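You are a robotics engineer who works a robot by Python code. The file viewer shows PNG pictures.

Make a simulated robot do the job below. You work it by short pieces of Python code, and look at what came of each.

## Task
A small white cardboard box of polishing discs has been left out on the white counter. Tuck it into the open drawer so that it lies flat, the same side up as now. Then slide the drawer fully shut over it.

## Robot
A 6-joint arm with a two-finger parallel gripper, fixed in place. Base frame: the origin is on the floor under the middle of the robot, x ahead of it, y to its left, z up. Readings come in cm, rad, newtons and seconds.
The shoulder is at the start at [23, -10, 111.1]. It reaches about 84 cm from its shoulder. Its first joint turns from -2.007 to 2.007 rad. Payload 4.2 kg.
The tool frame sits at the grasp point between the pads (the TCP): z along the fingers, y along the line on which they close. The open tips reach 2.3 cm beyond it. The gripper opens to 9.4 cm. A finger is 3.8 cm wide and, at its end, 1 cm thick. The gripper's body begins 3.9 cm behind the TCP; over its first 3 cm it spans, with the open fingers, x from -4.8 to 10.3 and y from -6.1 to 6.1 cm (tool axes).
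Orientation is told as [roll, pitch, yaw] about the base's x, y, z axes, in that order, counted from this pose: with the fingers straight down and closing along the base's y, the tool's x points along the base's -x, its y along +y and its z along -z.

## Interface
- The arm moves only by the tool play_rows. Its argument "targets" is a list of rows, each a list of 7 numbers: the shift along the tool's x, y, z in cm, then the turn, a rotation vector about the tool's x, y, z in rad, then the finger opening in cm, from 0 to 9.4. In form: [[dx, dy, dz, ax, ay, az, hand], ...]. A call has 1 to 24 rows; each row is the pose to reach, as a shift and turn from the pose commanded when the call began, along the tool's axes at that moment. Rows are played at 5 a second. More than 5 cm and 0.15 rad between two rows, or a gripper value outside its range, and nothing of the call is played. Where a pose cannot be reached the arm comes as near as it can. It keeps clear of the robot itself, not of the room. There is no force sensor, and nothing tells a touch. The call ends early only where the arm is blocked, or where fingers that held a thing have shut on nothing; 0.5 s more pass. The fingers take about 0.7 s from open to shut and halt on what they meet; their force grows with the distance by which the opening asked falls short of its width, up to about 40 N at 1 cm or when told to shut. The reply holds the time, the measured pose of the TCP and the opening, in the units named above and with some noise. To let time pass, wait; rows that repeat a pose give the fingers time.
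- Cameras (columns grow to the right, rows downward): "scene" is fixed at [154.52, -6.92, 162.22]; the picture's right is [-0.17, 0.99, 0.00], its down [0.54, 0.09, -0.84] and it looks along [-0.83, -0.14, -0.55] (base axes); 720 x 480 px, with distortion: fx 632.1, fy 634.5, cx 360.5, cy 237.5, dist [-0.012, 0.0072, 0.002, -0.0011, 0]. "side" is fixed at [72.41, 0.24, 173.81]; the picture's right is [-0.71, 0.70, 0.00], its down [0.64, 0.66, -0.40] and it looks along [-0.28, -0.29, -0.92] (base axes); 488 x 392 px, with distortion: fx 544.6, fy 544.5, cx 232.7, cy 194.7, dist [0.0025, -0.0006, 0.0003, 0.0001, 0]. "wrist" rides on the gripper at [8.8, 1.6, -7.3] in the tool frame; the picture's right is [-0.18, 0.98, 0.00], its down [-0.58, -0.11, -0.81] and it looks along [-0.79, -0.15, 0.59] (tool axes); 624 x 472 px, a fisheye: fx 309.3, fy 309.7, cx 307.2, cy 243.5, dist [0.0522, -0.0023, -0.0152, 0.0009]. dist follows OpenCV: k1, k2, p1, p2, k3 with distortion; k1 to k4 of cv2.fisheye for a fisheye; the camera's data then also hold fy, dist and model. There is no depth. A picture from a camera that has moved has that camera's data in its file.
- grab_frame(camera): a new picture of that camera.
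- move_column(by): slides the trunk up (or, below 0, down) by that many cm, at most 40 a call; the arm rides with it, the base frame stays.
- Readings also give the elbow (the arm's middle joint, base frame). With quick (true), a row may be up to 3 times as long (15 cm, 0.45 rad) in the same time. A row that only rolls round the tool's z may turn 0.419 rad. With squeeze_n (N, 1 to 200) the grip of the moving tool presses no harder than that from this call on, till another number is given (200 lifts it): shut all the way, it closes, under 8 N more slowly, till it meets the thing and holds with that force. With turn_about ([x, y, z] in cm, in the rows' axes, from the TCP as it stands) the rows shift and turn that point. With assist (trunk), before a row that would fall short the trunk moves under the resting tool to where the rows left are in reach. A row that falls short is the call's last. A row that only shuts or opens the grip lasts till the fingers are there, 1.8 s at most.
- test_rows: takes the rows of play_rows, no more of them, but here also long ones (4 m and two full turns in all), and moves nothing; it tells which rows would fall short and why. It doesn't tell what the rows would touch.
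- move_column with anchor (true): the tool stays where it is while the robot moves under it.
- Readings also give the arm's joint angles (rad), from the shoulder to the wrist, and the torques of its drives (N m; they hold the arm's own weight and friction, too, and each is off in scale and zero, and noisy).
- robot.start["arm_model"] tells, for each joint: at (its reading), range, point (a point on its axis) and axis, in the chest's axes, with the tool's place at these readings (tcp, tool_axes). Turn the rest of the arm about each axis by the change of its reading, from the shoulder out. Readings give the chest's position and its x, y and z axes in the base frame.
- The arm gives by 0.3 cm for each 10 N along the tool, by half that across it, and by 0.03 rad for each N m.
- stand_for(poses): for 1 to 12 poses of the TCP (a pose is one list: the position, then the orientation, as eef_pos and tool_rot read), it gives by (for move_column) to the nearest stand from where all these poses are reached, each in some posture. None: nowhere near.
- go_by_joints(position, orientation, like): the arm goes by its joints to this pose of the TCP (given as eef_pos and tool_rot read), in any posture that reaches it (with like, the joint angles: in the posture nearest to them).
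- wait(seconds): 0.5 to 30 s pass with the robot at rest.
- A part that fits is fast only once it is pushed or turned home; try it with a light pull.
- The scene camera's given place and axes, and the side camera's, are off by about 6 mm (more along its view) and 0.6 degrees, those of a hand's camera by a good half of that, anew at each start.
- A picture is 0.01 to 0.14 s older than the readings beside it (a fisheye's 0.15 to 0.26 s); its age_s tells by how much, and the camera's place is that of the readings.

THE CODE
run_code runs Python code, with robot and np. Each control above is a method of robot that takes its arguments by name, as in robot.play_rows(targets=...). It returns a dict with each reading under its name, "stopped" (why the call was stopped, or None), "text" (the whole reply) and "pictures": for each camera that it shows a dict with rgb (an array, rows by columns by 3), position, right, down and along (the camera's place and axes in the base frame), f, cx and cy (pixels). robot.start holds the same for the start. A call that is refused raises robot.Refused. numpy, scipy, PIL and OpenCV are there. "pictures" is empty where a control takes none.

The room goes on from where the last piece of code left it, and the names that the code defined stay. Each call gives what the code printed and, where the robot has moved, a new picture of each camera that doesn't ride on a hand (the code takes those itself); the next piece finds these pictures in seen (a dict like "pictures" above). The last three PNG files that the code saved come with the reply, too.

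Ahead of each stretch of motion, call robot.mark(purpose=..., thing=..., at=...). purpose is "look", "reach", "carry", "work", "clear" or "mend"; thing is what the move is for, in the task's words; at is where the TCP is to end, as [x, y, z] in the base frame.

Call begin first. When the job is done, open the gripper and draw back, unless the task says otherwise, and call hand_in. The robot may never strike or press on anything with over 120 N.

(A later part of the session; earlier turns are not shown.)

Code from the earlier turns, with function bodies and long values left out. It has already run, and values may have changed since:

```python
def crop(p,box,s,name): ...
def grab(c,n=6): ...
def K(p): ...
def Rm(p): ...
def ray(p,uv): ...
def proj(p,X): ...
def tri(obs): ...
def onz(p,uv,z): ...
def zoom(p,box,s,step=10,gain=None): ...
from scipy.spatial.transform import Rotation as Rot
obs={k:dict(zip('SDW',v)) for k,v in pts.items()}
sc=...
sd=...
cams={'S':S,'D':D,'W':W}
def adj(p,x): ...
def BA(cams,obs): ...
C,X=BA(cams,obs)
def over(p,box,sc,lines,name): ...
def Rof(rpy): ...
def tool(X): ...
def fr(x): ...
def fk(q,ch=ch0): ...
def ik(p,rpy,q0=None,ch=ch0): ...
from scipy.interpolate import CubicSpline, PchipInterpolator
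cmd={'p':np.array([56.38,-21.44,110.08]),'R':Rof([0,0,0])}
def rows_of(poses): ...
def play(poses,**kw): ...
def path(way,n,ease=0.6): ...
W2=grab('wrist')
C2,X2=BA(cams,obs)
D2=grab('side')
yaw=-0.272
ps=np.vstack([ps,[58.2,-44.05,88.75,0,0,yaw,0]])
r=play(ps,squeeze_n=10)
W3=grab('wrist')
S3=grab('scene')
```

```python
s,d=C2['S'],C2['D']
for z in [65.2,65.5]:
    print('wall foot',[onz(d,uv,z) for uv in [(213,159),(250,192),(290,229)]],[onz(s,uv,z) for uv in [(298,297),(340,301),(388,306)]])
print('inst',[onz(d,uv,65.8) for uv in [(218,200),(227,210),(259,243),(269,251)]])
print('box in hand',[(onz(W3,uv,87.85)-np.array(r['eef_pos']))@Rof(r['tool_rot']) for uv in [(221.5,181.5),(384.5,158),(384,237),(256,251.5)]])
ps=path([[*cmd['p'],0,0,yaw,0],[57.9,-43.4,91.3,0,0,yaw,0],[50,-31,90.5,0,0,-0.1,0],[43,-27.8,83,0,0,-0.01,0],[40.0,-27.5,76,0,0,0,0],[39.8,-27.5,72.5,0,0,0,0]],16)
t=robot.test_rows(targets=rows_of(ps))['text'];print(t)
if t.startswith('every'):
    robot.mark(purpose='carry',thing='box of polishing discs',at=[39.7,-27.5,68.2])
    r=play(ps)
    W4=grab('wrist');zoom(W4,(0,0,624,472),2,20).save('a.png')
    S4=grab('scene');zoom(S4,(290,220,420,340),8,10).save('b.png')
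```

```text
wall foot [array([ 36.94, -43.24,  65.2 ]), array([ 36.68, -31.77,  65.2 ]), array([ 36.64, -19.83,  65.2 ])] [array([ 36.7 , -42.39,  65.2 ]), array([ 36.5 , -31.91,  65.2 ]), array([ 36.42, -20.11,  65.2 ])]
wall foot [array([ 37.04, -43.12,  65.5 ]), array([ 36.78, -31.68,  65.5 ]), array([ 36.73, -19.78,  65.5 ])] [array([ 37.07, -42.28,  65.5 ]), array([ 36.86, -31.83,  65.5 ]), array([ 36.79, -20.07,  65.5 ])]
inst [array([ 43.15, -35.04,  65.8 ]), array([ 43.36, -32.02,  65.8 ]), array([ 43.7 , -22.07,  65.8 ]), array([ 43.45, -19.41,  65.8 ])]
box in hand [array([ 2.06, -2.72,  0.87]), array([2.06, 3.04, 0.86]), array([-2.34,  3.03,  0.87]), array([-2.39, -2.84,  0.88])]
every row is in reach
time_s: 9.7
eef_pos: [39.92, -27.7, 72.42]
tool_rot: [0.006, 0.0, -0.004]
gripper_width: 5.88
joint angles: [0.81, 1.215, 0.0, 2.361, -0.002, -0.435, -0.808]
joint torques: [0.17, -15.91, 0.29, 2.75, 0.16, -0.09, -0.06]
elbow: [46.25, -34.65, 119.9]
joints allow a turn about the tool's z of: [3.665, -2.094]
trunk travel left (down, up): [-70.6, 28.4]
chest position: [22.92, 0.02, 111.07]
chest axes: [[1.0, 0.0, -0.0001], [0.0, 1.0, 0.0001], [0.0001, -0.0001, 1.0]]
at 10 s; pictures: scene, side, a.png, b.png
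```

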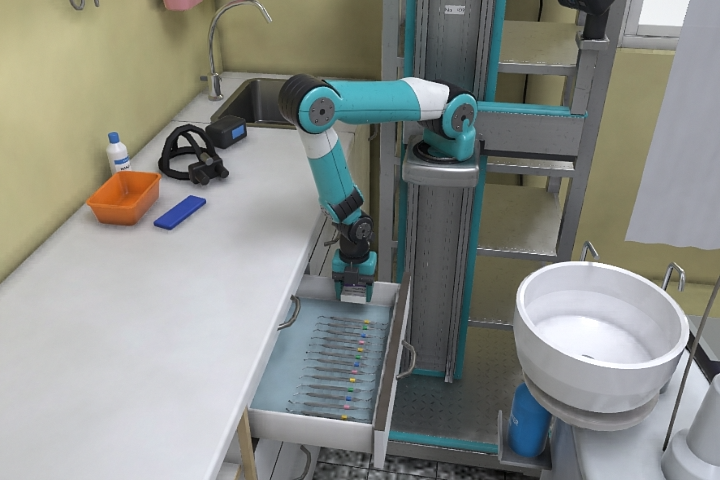

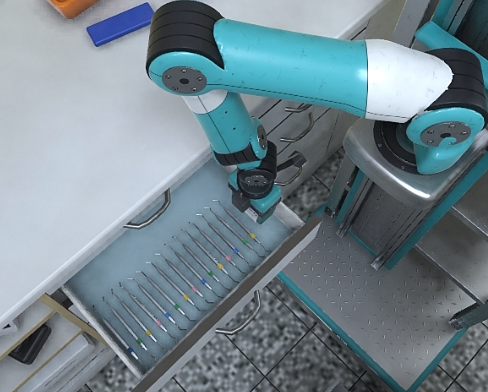

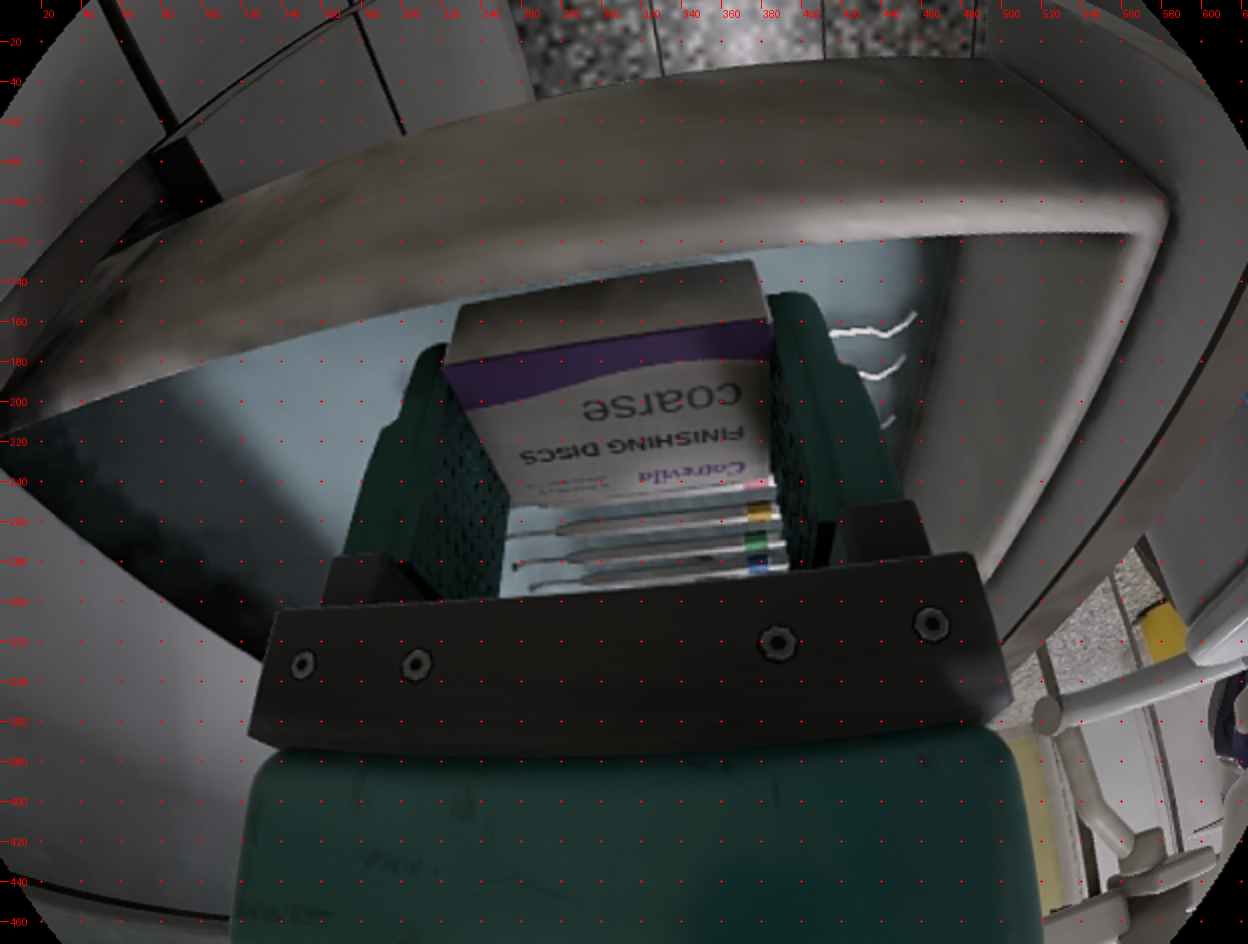

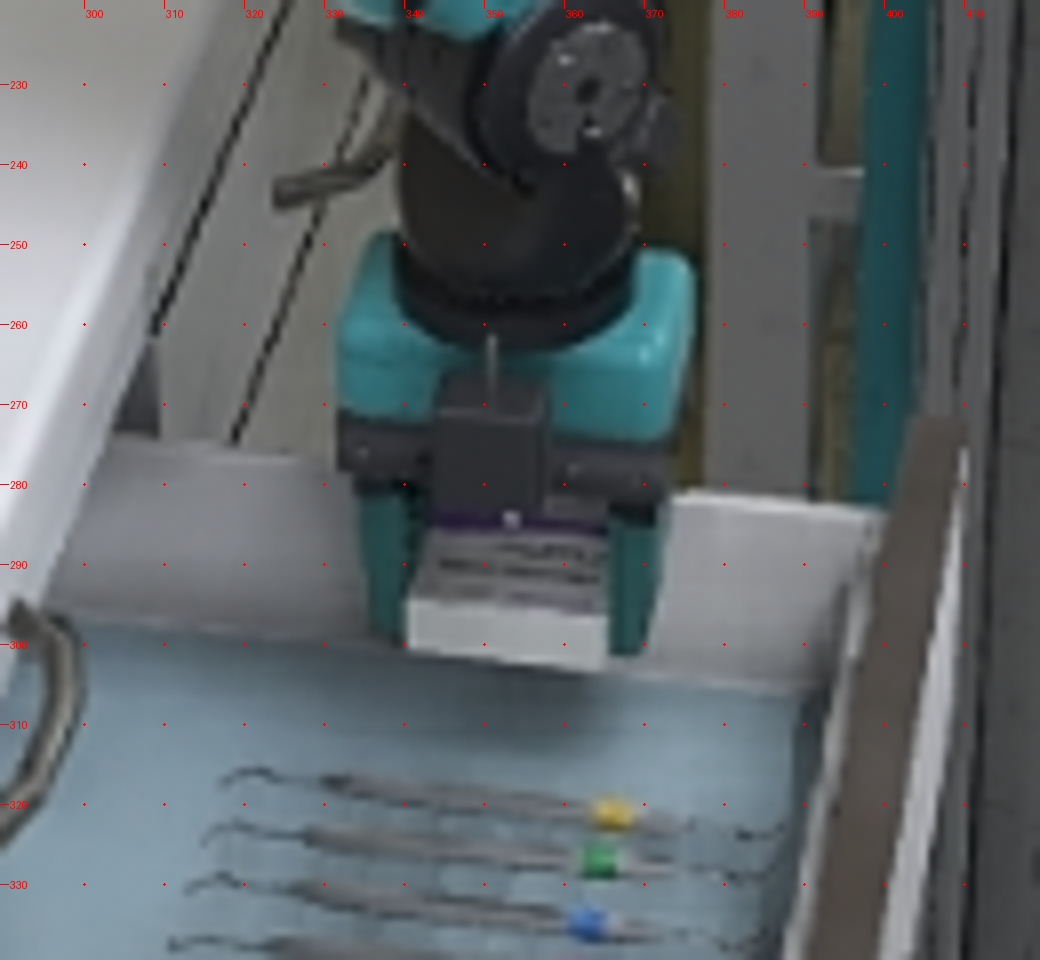

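```python
D4=grab('side');zoom(D4,(220,180,300,250),12,5).save('a.png')
print(proj(W4,[X2['m%d'%i] for i in (3,4,5,6)]))
for i,uv in zip((4,5,6),[(379,255),(378,270),(379,281)]): print(tri([(W4,uv),(s,sc[i]),(d,sd[i])]))
pe=np.array(r['eef_pos']);Re=Rof(r['tool_rot'])
bx=np.array([[-2.3,-2.92,.87],[-2.3,2.92,.87],[-2.3,-2.92,2.75],[-2.3,2.92,2.75]])@Re.T+pe
print(bx,proj(s,bx),proj(d,bx))
print('wall top inner',[onz(W4,uv,71.9) for uv in [(200,155),(300,131),(440,118)]])
print('tip',tri([(W4,(457,155.5)),(s,(387,323)),(d,(270,250.7))]))
```

```text
[[375.05 243.35]
 [375.91 259.73]
 [375.27 275.92]
 [376.05 285.31]]
(array([ 52.79, -24.21,  65.54]), [array([-2.6,  1.4]), array([0.5, 0.4]), array([0.7, 0. ])])
(array([ 55.16, -24.3 ,  65.6 ]), [array([-2.5,  1.6]), array([0.4, 0.6]), array([ 0.9, -0. ])])
(array([ 57.38, -24.19,  65.5 ]), [array([-2.4,  1.3]), array([0.5, 0.5]), array([0.8, 0.1])])
[[ 42.21 -30.62  71.53]
 [ 42.23 -24.78  71.57]
 [ 42.21 -30.61  69.65]
 [ 42.23 -24.77  69.69]] [[340.26 295.49]
 [365.22 298.1 ]
 [340.43 301.89]
 [365.22 304.52]] [[235.58 200.36]
 [255.82 219.66]
 [235.58 203.96]
 [255.5  223.01]]
wall top inner [array([ 36.1 , -30.34,  71.9 ]), array([ 35.95, -27.07,  71.9 ]), array([ 36.06, -22.94,  71.9 ])]
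tip (array([ 43.05, -19.32,  65.54]), [array([-3.5,  1.9]), array([0.7, 0.2]), array([ 0.6, -0.3])])
at 10 s; pictures: a.png
```

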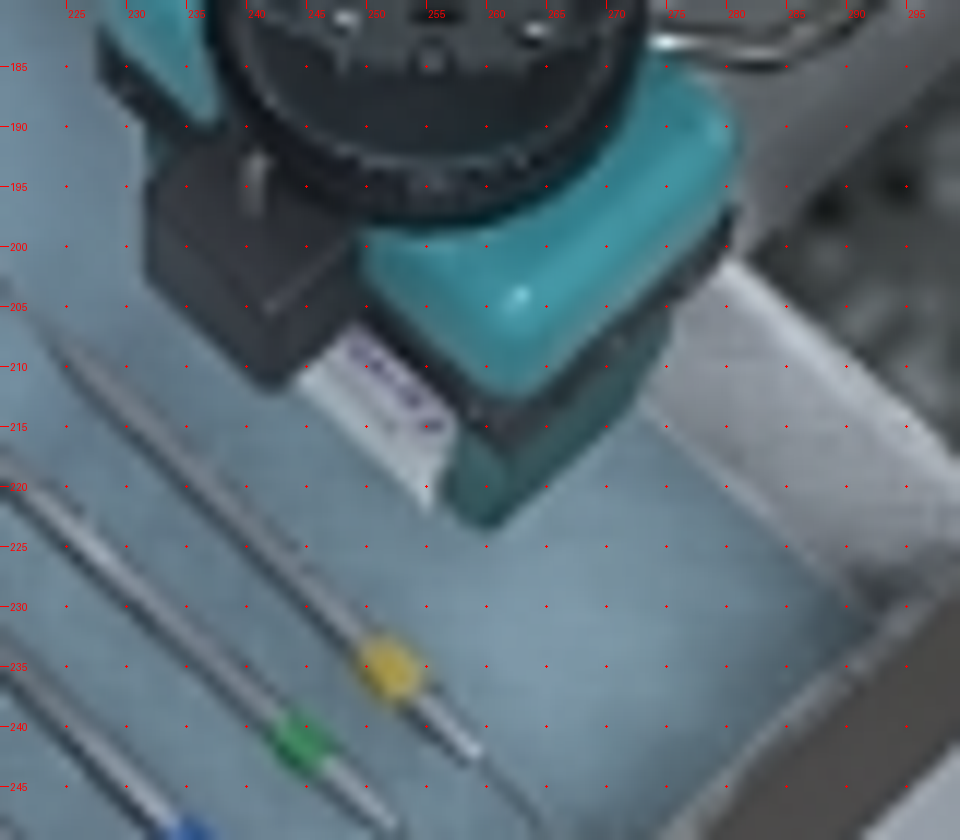

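```python
print(tri([(s,(365.2,303)),(d,(255,222))]))
ps=[[39.68,-27.5,71.2,0,0,0,0],[39.62,-27.5,69.6,0,0,0,0],[39.62,-27.5,68.5,0,0,0,0],[39.62,-27.5,67.95,0,0,0,0]]
r=play(ps)
W5=grab('wrist');zoom(W5,(0,0,624,472),2,20).save('a.png')
S5=grab('scene');zoom(S5,(310,260,400,340),11,10).save('b.png')
D5=grab('side');zoom(D5,(220,180,300,250),12,5).save('c.png')
```

```text
(array([ 42.31, -24.82,  70.22]), [array([-0.2, -0.1]), array([0.2, 0.2])])
time_s: 10.9
eef_pos: [39.67, -27.59, 67.94]
tool_rot: [0.006, 0.001, -0.004]
gripper_width: 5.88
joint angles: [0.812, 1.354, 0.0, 2.257, -0.002, -0.469, -0.81]
joint torques: [0.6, -15.5, 0.32, 2.63, 0.11, 0.03, -0.13]
elbow: [47.16, -35.38, 114.86]
joints allow a turn about the tool's z of: [3.84, -2.094]
trunk travel left (down, up): [-70.6, 28.4]
chest position: [22.92, 0.02, 111.06]
chest axes: [[1.0, 0.0, -0.0001], [0.0, 1.0, 0.0001], [0.0001, -0.0001, 1.0]]
at 11 s; pictures: scene, side, a.png, b.png, c.png
```

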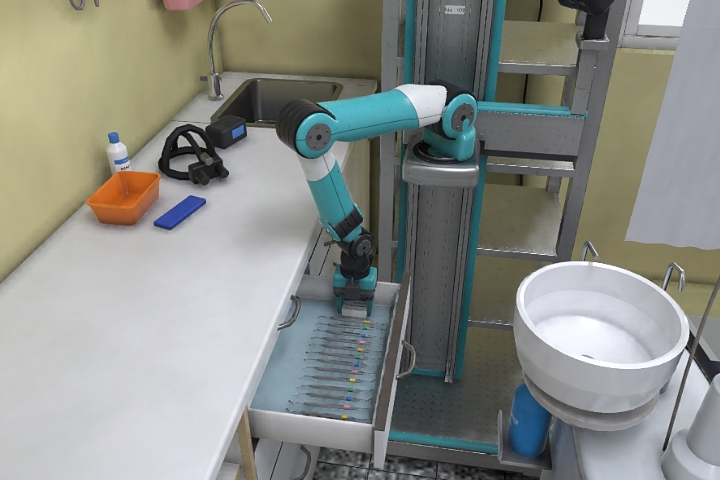

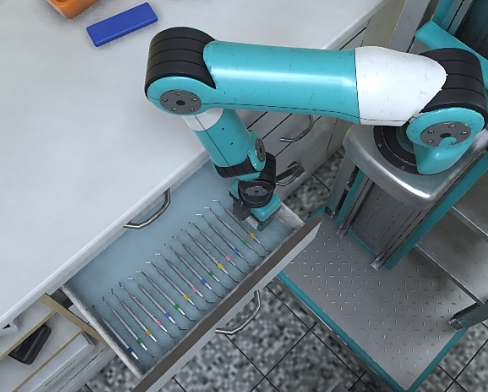

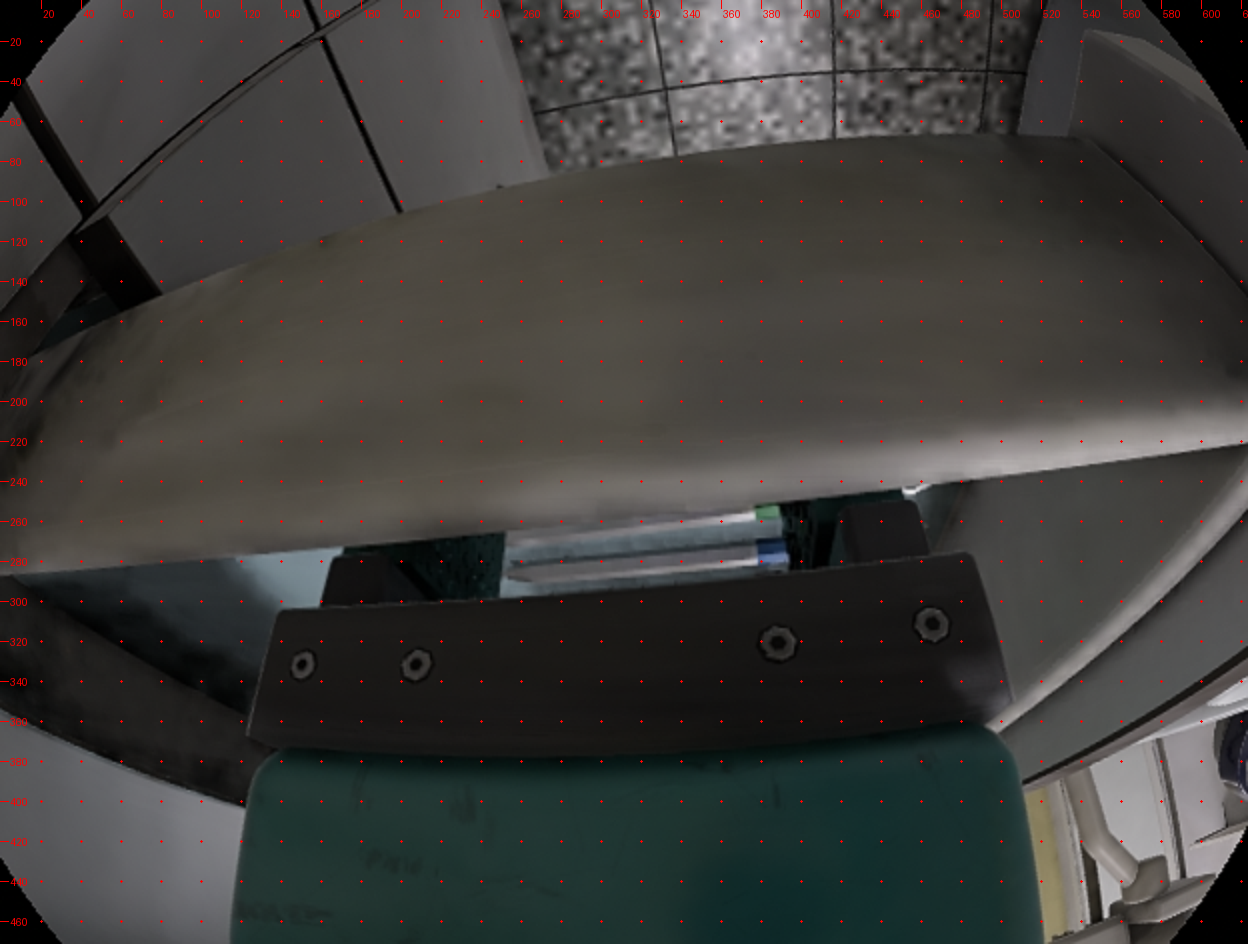

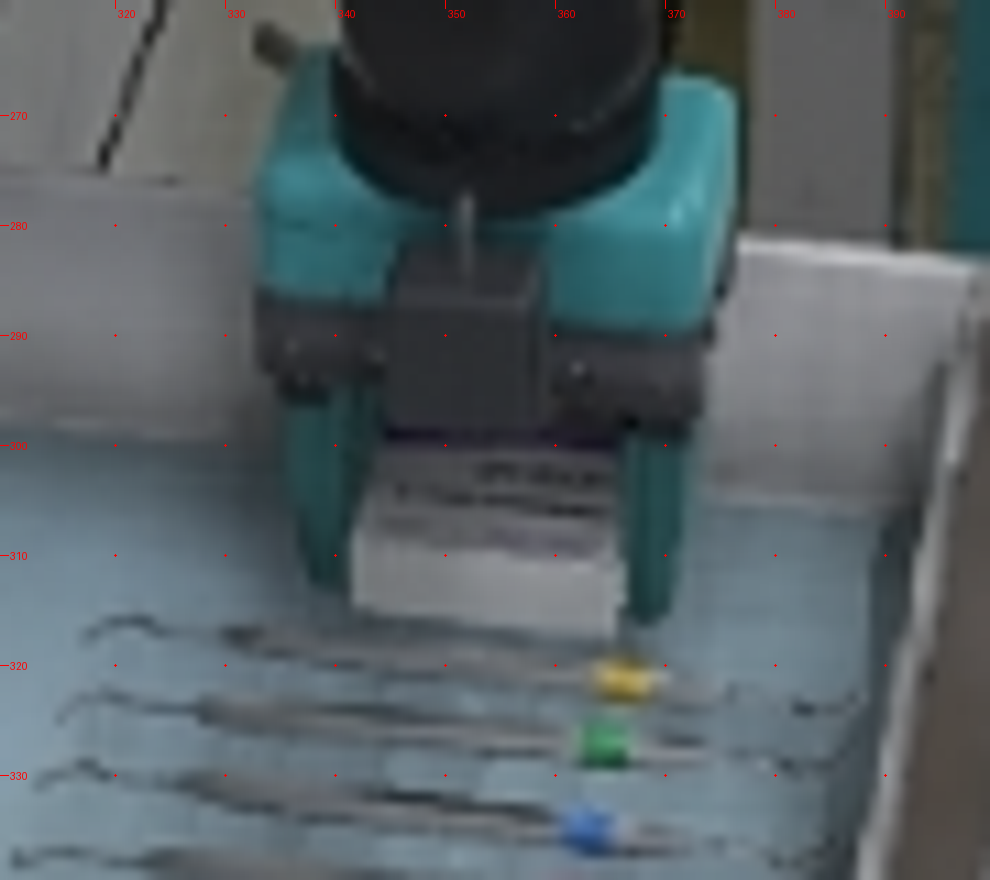

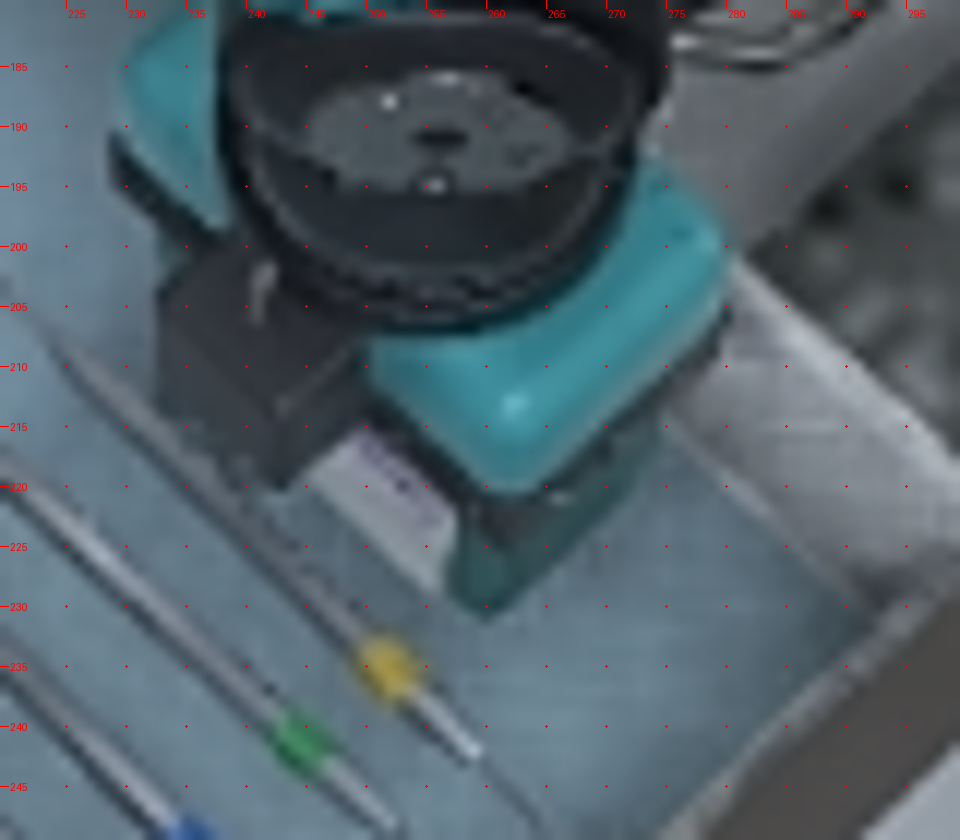

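```python
print('box corner',tri([(s,(366,317.5)),(d,(255.7,229.3))]))
print(tri([(W5,(385.5,275.5)),(s,sc[2]),(d,sd[2])]))
# cabinet front plane: lower edge of upper front, seen from several views
def ony(p,uv,y):
    o,dd=ray(p,uv); return o+dd*(y-o[1])/dd[1]
for y in [-39.2,-39.6,-40]:
    print(y,'W4',[ony(W4,uv,y) for uv in [(20,250),(70,290),(128,329)]],'D',[ony(d,uv,y) for uv in [(182,183),(210,159),(80,270)]])
def push_pose(yf,phi,zc=69.0,x=46.0,w=0):
    # leading tip edge (tool y=-1-w/2, z=2.3) at front plane yf
    R=Rof([-phi,0,0]); e=R@np.array([0,-0.9-w/2,2.25]); return [x,yf-e[1],zc-e[2],-phi,0,0,w]
q=None
for yf,phi in [(-13,.5),(-15.3,.5),(-22,.68),(-30,.87),(-39.6,.92)]:
    p_=push_pose(yf,phi);q,c=ik(np.array(p_[:3]),p_[3:6],q);R=Rof(p_[3:6])
    print(np.array(p_),q,'elbow',fk(q)[2][3],'j5',fk(q)[2][4],'wrist',fk(q)[2][5],'body',[(p_[:3]+R@np.array(e))[1:] for e in [(0,-5,-3.9),(0,-5.1,-9.5),(0,-4.5,-17.7)]])
```

```text
box corner (array([ 42.03, -24.65,  65.67]), [array([-0.2, -0.1]), array([0.2, 0.2])])
(array([ 48.1 , -24.29,  65.56]), [array([-2.1,  1.3]), array([0.1, 0.3]), array([0.7, 0.1])])
-39.2 W4 [array([ 36.52, -39.2 ,  74.18]), array([ 39.86, -39.2 ,  74.2 ]), array([ 44.63, -39.2 ,  74.21])] D [array([ 48.6 , -39.2 ,  76.23]), array([ 41.05, -39.2 ,  76.34]), array([ 73.85, -39.2 ,  76.03])]
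-39.6 W4 [array([ 36.69, -39.6 ,  74.01]), array([ 40.13, -39.6 ,  74.04]), array([ 45.04, -39.6 ,  74.04])] D [array([ 48.36, -39.6 ,  75.24]), array([ 40.73, -39.6 ,  75.35]), array([ 73.86, -39.6 ,  75.04])]
-40 W4 [array([ 36.86, -40.  ,  73.85]), array([ 40.39, -40.  ,  73.88]), array([ 45.45, -40.  ,  73.88])] D [array([ 48.11, -40.  ,  74.25]), array([ 40.41, -40.  ,  74.36]), array([ 73.87, -40.  ,  74.04])]
[ 46.   -11.13  70.54  -0.5    0.     0.     0.  ] [-0.45  1.37 -0.    2.26  0.46 -0.23  0.61] elbow [ 54.49   5.16 114.45] j5 [47.43  1.78 92.08] wrist [46.   -2.65 86.08] body [array([-13.65,  76.36]), array([-11.05,  81.33]), array([-6.59, 88.23])]
[ 46.   -13.43  70.54  -0.5    0.     0.     0.  ] [-0.36  1.38 -0.    2.28  0.49 -0.29  0.56] elbow [ 55.65   2.53 114.09] j5 [47.82 -0.45 91.92] wrist [46.   -4.95 86.08] body [array([-15.95,  76.36]), array([-13.35,  81.33]), array([-8.89, 88.23])]
[ 46.   -19.89  70.18  -0.68   0.     0.     0.  ] [-0.26  1.48 -0.    2.23  0.68 -0.28  0.55] elbow [ 56.89  -0.88 110.67] j5 [47.79 -3.31 88.93] wrist [46.   -8.76 83.95] body [array([-21.32,  76.36]), array([-17.88,  80.78]), array([-12.25,  86.78])]
[ 46.   -27.7   69.76  -0.87   0.     0.     0.  ] [-0.08  1.59  0.    2.13  0.92 -0.3   0.5 ] elbow [ 57.69  -7.14 106.62] j5 [47.99 -7.92 85.01] wrist [ 45.99 -14.18  81.18] body [array([-27.94,  76.1 ]), array([-23.73,  79.79]), array([-17.07,  84.62])]
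[ 46.   -37.26  69.65  -0.92   0.     0.     0.  ] [ 0.27  1.6  -0.    2.01  1.05 -0.48  0.25] elbow [ 56.49 -19.28 106.3 ] j5 [ 49.41 -17.31  83.77] wrist [ 45.99 -23.19  80.37] body [array([-37.19,  75.99]), array([-32.8 ,  79.46]), array([-25.91,  83.95])]
at 11 s; pictures: none, as the robot has not moved
```

```python
robot.mark(purpose='clear',thing='box of polishing discs',at=[42.5,-23,79])
ps=[[39.62,-27.5,67.78,0,0,0,0],[39.62,-27.5,67.78,0,0,0,7.8]]
ps=np.vstack([ps,path([[39.62,-27.5,67.78,0,0,0,7.8],[39.75,-27.5,72,0,0,0,7.8],[40.6,-26.3,76.5,-0.04,0,0,6.5],[42.5,-23,79,-0.14,0,0,4.5]],6)])
t=robot.test_rows(targets=rows_of(ps))['text'];print(t)
if t.startswith('every'):
    r=play(ps)
    W6=grab('wrist');zoom(W6,(0,0,624,472),2,20).save('a.png')
    S6=grab('scene');zoom(S6,(300,240,420,340),9,10).save('b.png')
```

```text
every row is in reach
time_s: 13.3
eef_pos: [42.55, -23.07, 79.13]
tool_rot: [-0.143, 0.001, 0.002]
gripper_width: 5.64
joint angles: [0.447, 1.018, 0.0, 2.55, 0.145, -0.483, -0.387]
joint torques: [0.92, -13.96, 0.27, 1.95, 0.31, -0.17, -0.12]
elbow: [51.8, -24.03, 126.25]
joints allow a turn about the tool's z of: [3.316, -2.618]
trunk travel left (down, up): [-70.6, 28.4]
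chest position: [22.91, 0.02, 111.06]
chest axes: [[1.0, -0.0001, -0.0001], [0.0001, 1.0, 0.0001], [0.0001, -0.0001, 1.0]]
at 14 s; pictures: scene, side, a.png, b.png
```

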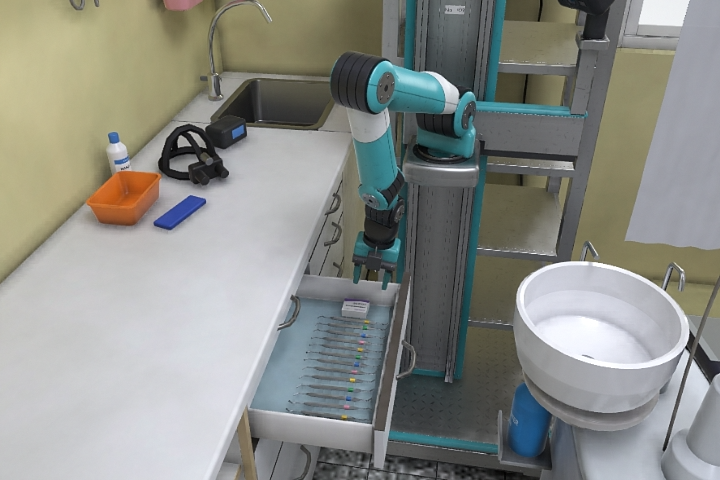

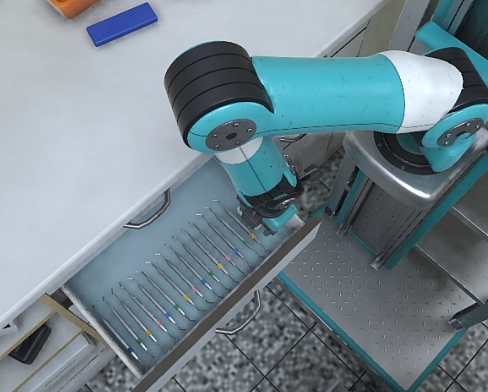

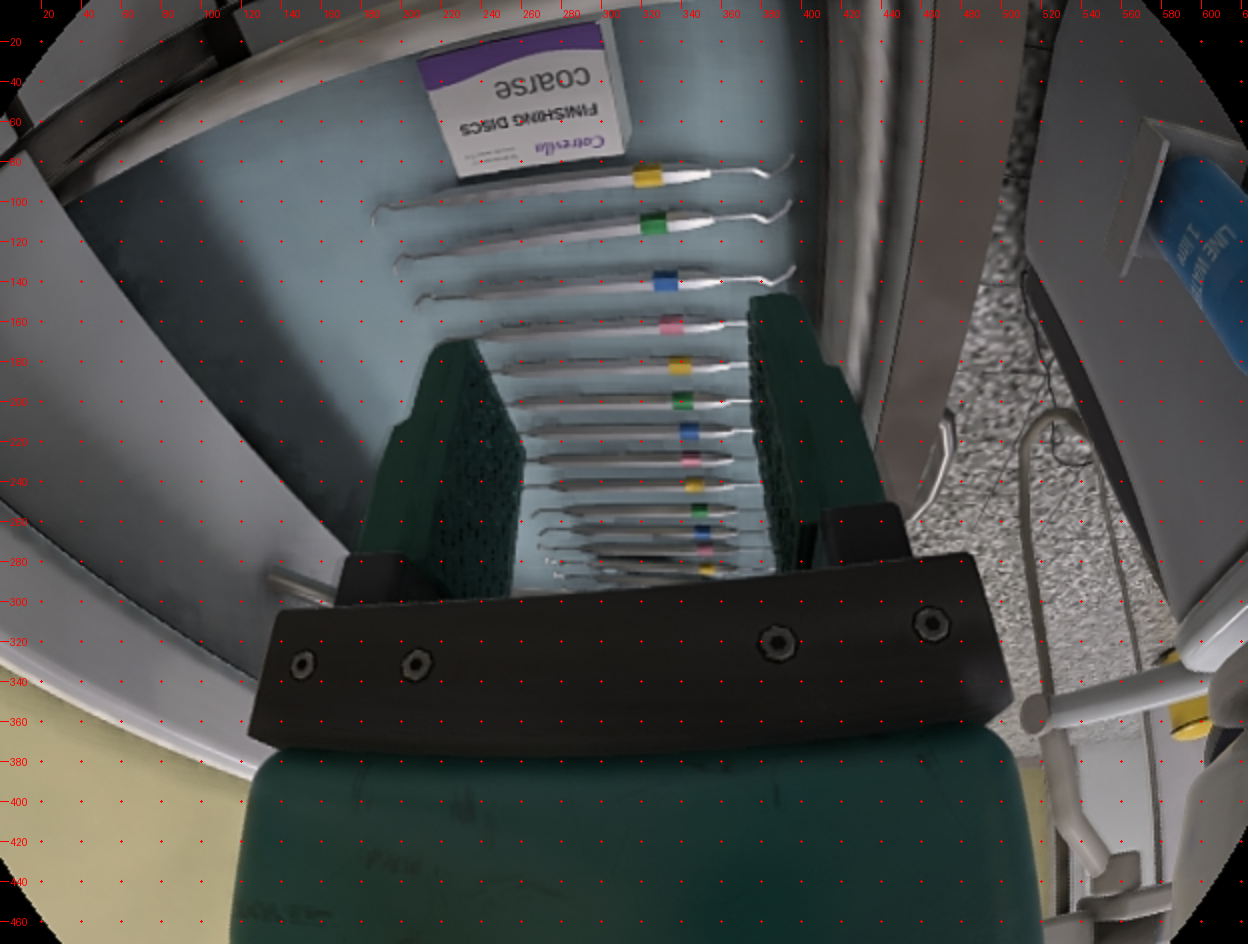

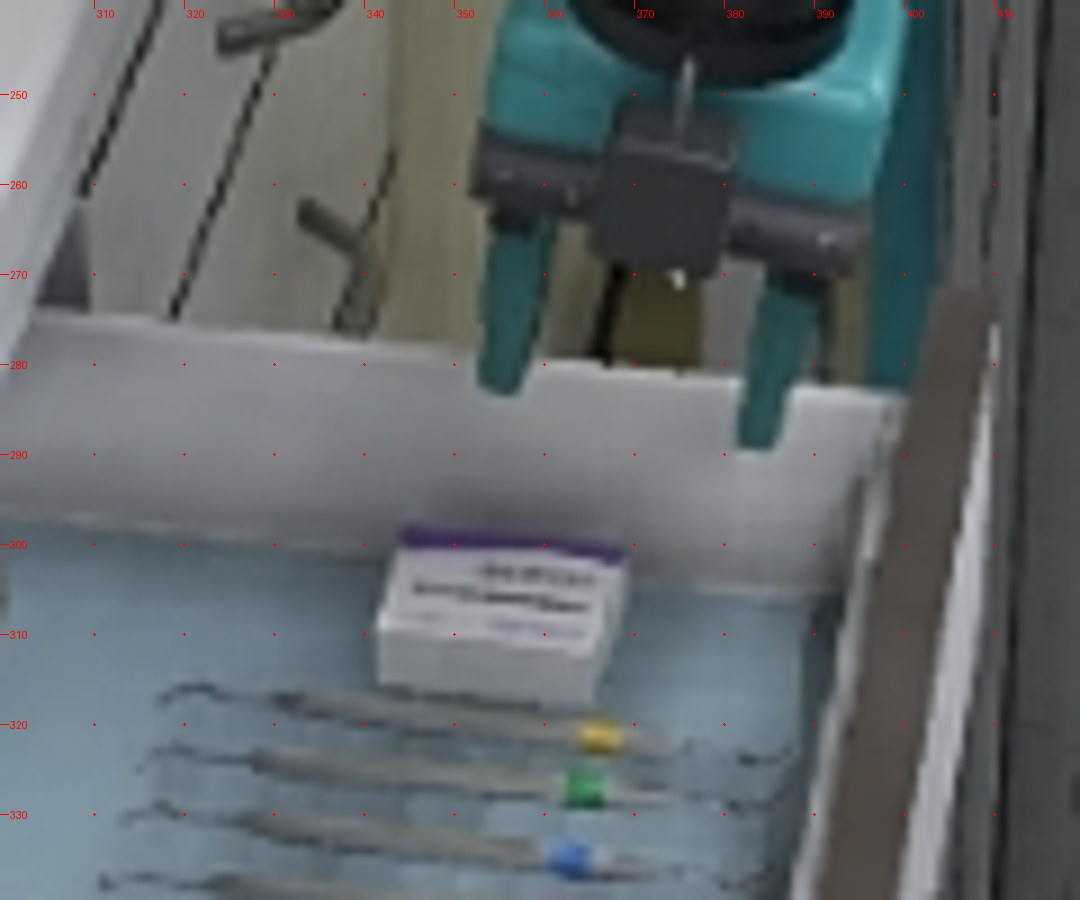

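```python
for y in [-39.6,-40,-40.4]:
    print(y,'W4',np.mean([ony(W4,uv,y)[2] for uv in [(20,250),(70,290),(128,329)]]),'W6',[ony(W6,uv,y)[2].round(2) for uv in [(36,106),(100,191),(170,273)]],'D',np.mean([ony(d,uv,y)[2] for uv in [(182,183),(210,159),(80,270)]]))
print('front top outer',[onz(W6,uv,73.8) for uv in [(510,20),(496,100),(478,190)]])
pre=push_pose(-13.6,0.5)
ps=path([[*cmd['p'],-0.14,0,0,4.5],[45,-16,79.2,-0.3,0,0,1.5],[46,-10.8,76.5,-0.45,0,0,0],[46,-10.3,72.5,-0.5,0,0,0],pre],10)
t=robot.test_rows(targets=rows_of(ps))['text'];print(t)
if t.startswith('every'):
    robot.mark(purpose='reach',thing='drawer',at=[float(x) for x in pre[:3]])
    r=play(ps,squeeze_n=200)
    W7=grab('wrist');zoom(W7,(0,0,624,472),2,20).save('a.png')
    S7=grab('scene');zoom(S7,(340,200,520,380),6,10).save('b.png')
```

```text
-39.6 W4 74.0327644662603 W6 [np.float64(74.14), np.float64(74.17), np.float64(74.52)] D 75.2099495951653
-40 W4 73.86927549672878 W6 [np.float64(73.89), np.float64(73.92), np.float64(74.27)] D 74.22067500541932
-40.4 W4 73.70578652719726 W6 [np.float64(73.64), np.float64(73.67), np.float64(74.03)] D 73.23140041567336
front top outer [array([ 36.87, -15.19,  73.8 ]), array([ 40.46, -15.25,  73.8 ]), array([ 45.97, -15.01,  73.8 ])]
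every row is in reach
time_s: 16.1
eef_pos: [46.03, -11.81, 70.61]
tool_rot: [-0.497, 0.0, -0.001]
gripper_width: 0.01
joint angles: [-0.422, 1.372, 0.0, 2.269, 0.466, -0.251, 0.6]
joint torques: [0.69, -15.73, 0.31, 3.24, 1.01, 0.26, -0.12]
elbow: [54.91, 4.31, 114.22]
joints allow a turn about the tool's z of: [2.269, -3.491]
trunk travel left (down, up): [-70.6, 28.4]
chest position: [22.91, 0.03, 111.07]
chest axes: [[1.0, 0.0001, 0.0], [-0.0001, 1.0, 0.0], [0.0, 0.0, 1.0]]
at 16 s; pictures: scene, side, a.png, b.png
```

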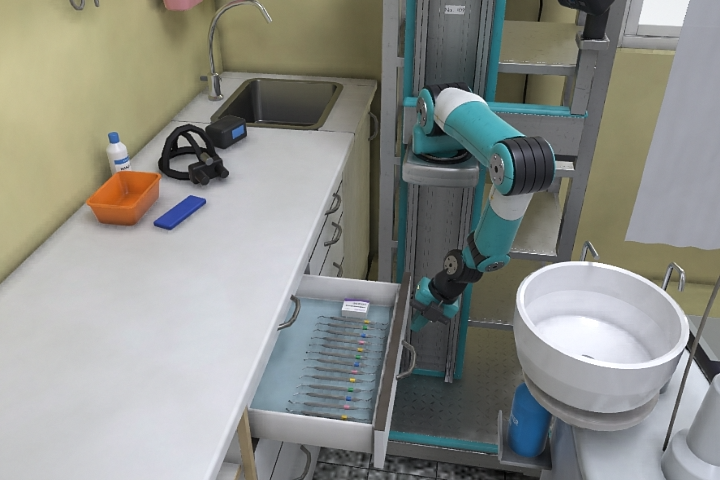

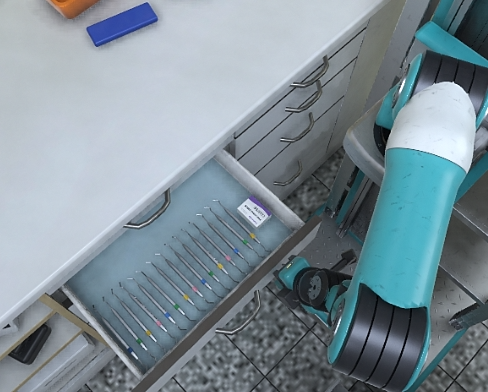

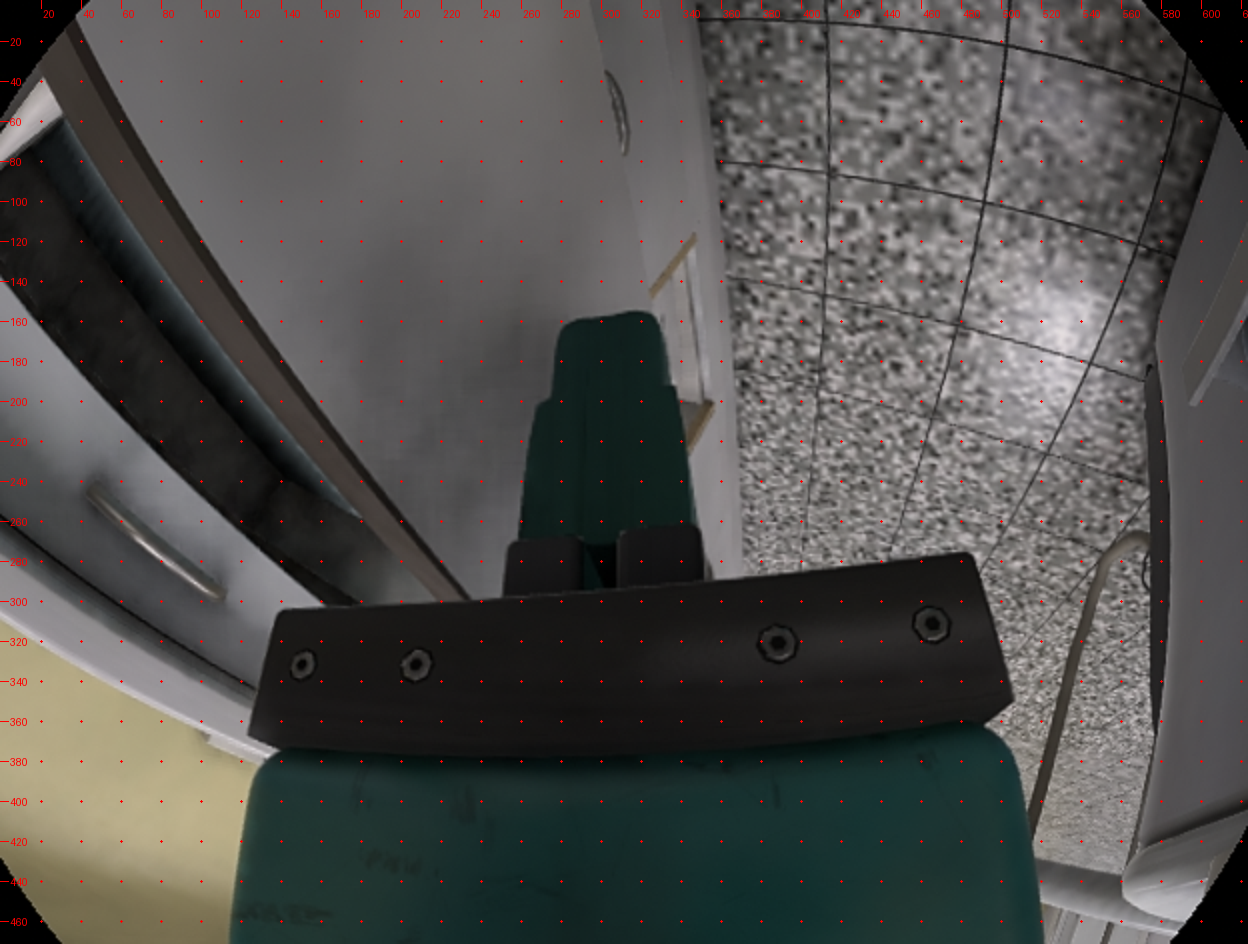

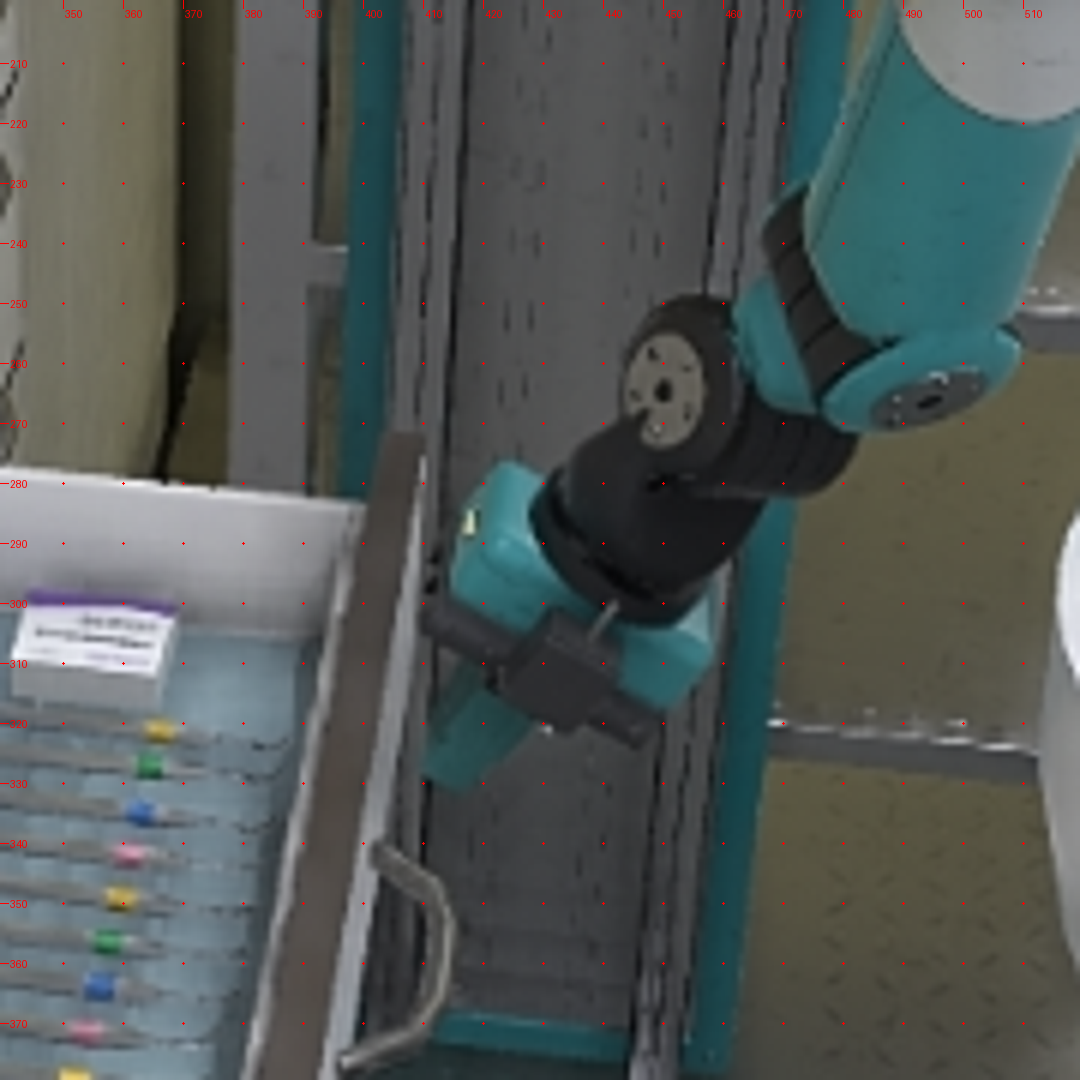

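```python
n=22;u=np.arange(1,n+1)/n;e=0.25*u+0.75*(3*u**2-2*u**3)
ps=[push_pose(-13.6+(-39.4+13.6)*k,0.5+0.4*min(1,k/0.85)) for k in e]
t=robot.test_rows(targets=rows_of(ps))['text'];print(t)
if t.startswith('every'):
    robot.mark(purpose='work',thing='drawer',at=[float(x) for x in push_pose(-40.3,0.9)[:3]])
    r=play(ps);print(np.array(ps[-1]))
    W8=grab('wrist');zoom(W8,(0,0,624,472),2,20).save('a.png')
    S8=grab('scene');zoom(S8,(220,230,400,480),5,10).save('b.png')
    D8=grab('side');zoom(D8,(20,110,300,330),4,10).save('c.png')
```

```text
every row is in reach
time_s: 20.8
eef_pos: [45.9, -37.19, 69.76]
tool_rot: [-0.897, -0.003, 0.002]
gripper_width: 0.01
joint angles: [0.279, 1.588, 0.0, 2.026, 1.025, -0.499, 0.236]
joint torques: [0.67, -15.63, 0.06, 2.08, 1.81, 0.19, -0.15]
elbow: [56.77, -19.66, 106.63]
joints allow a turn about the tool's z of: [2.618, -3.142]
trunk travel left (down, up): [-70.6, 28.4]
chest position: [22.91, 0.01, 111.06]
chest axes: [[1.0, -0.0002, 0.0], [0.0002, 1.0, 0.0001], [0.0, -0.0001, 1.0]]
[ 46.   -37.08  69.69  -0.9    0.     0.     0.  ]
at 21 s; pictures: scene, side, a.png, b.png, c.png
```

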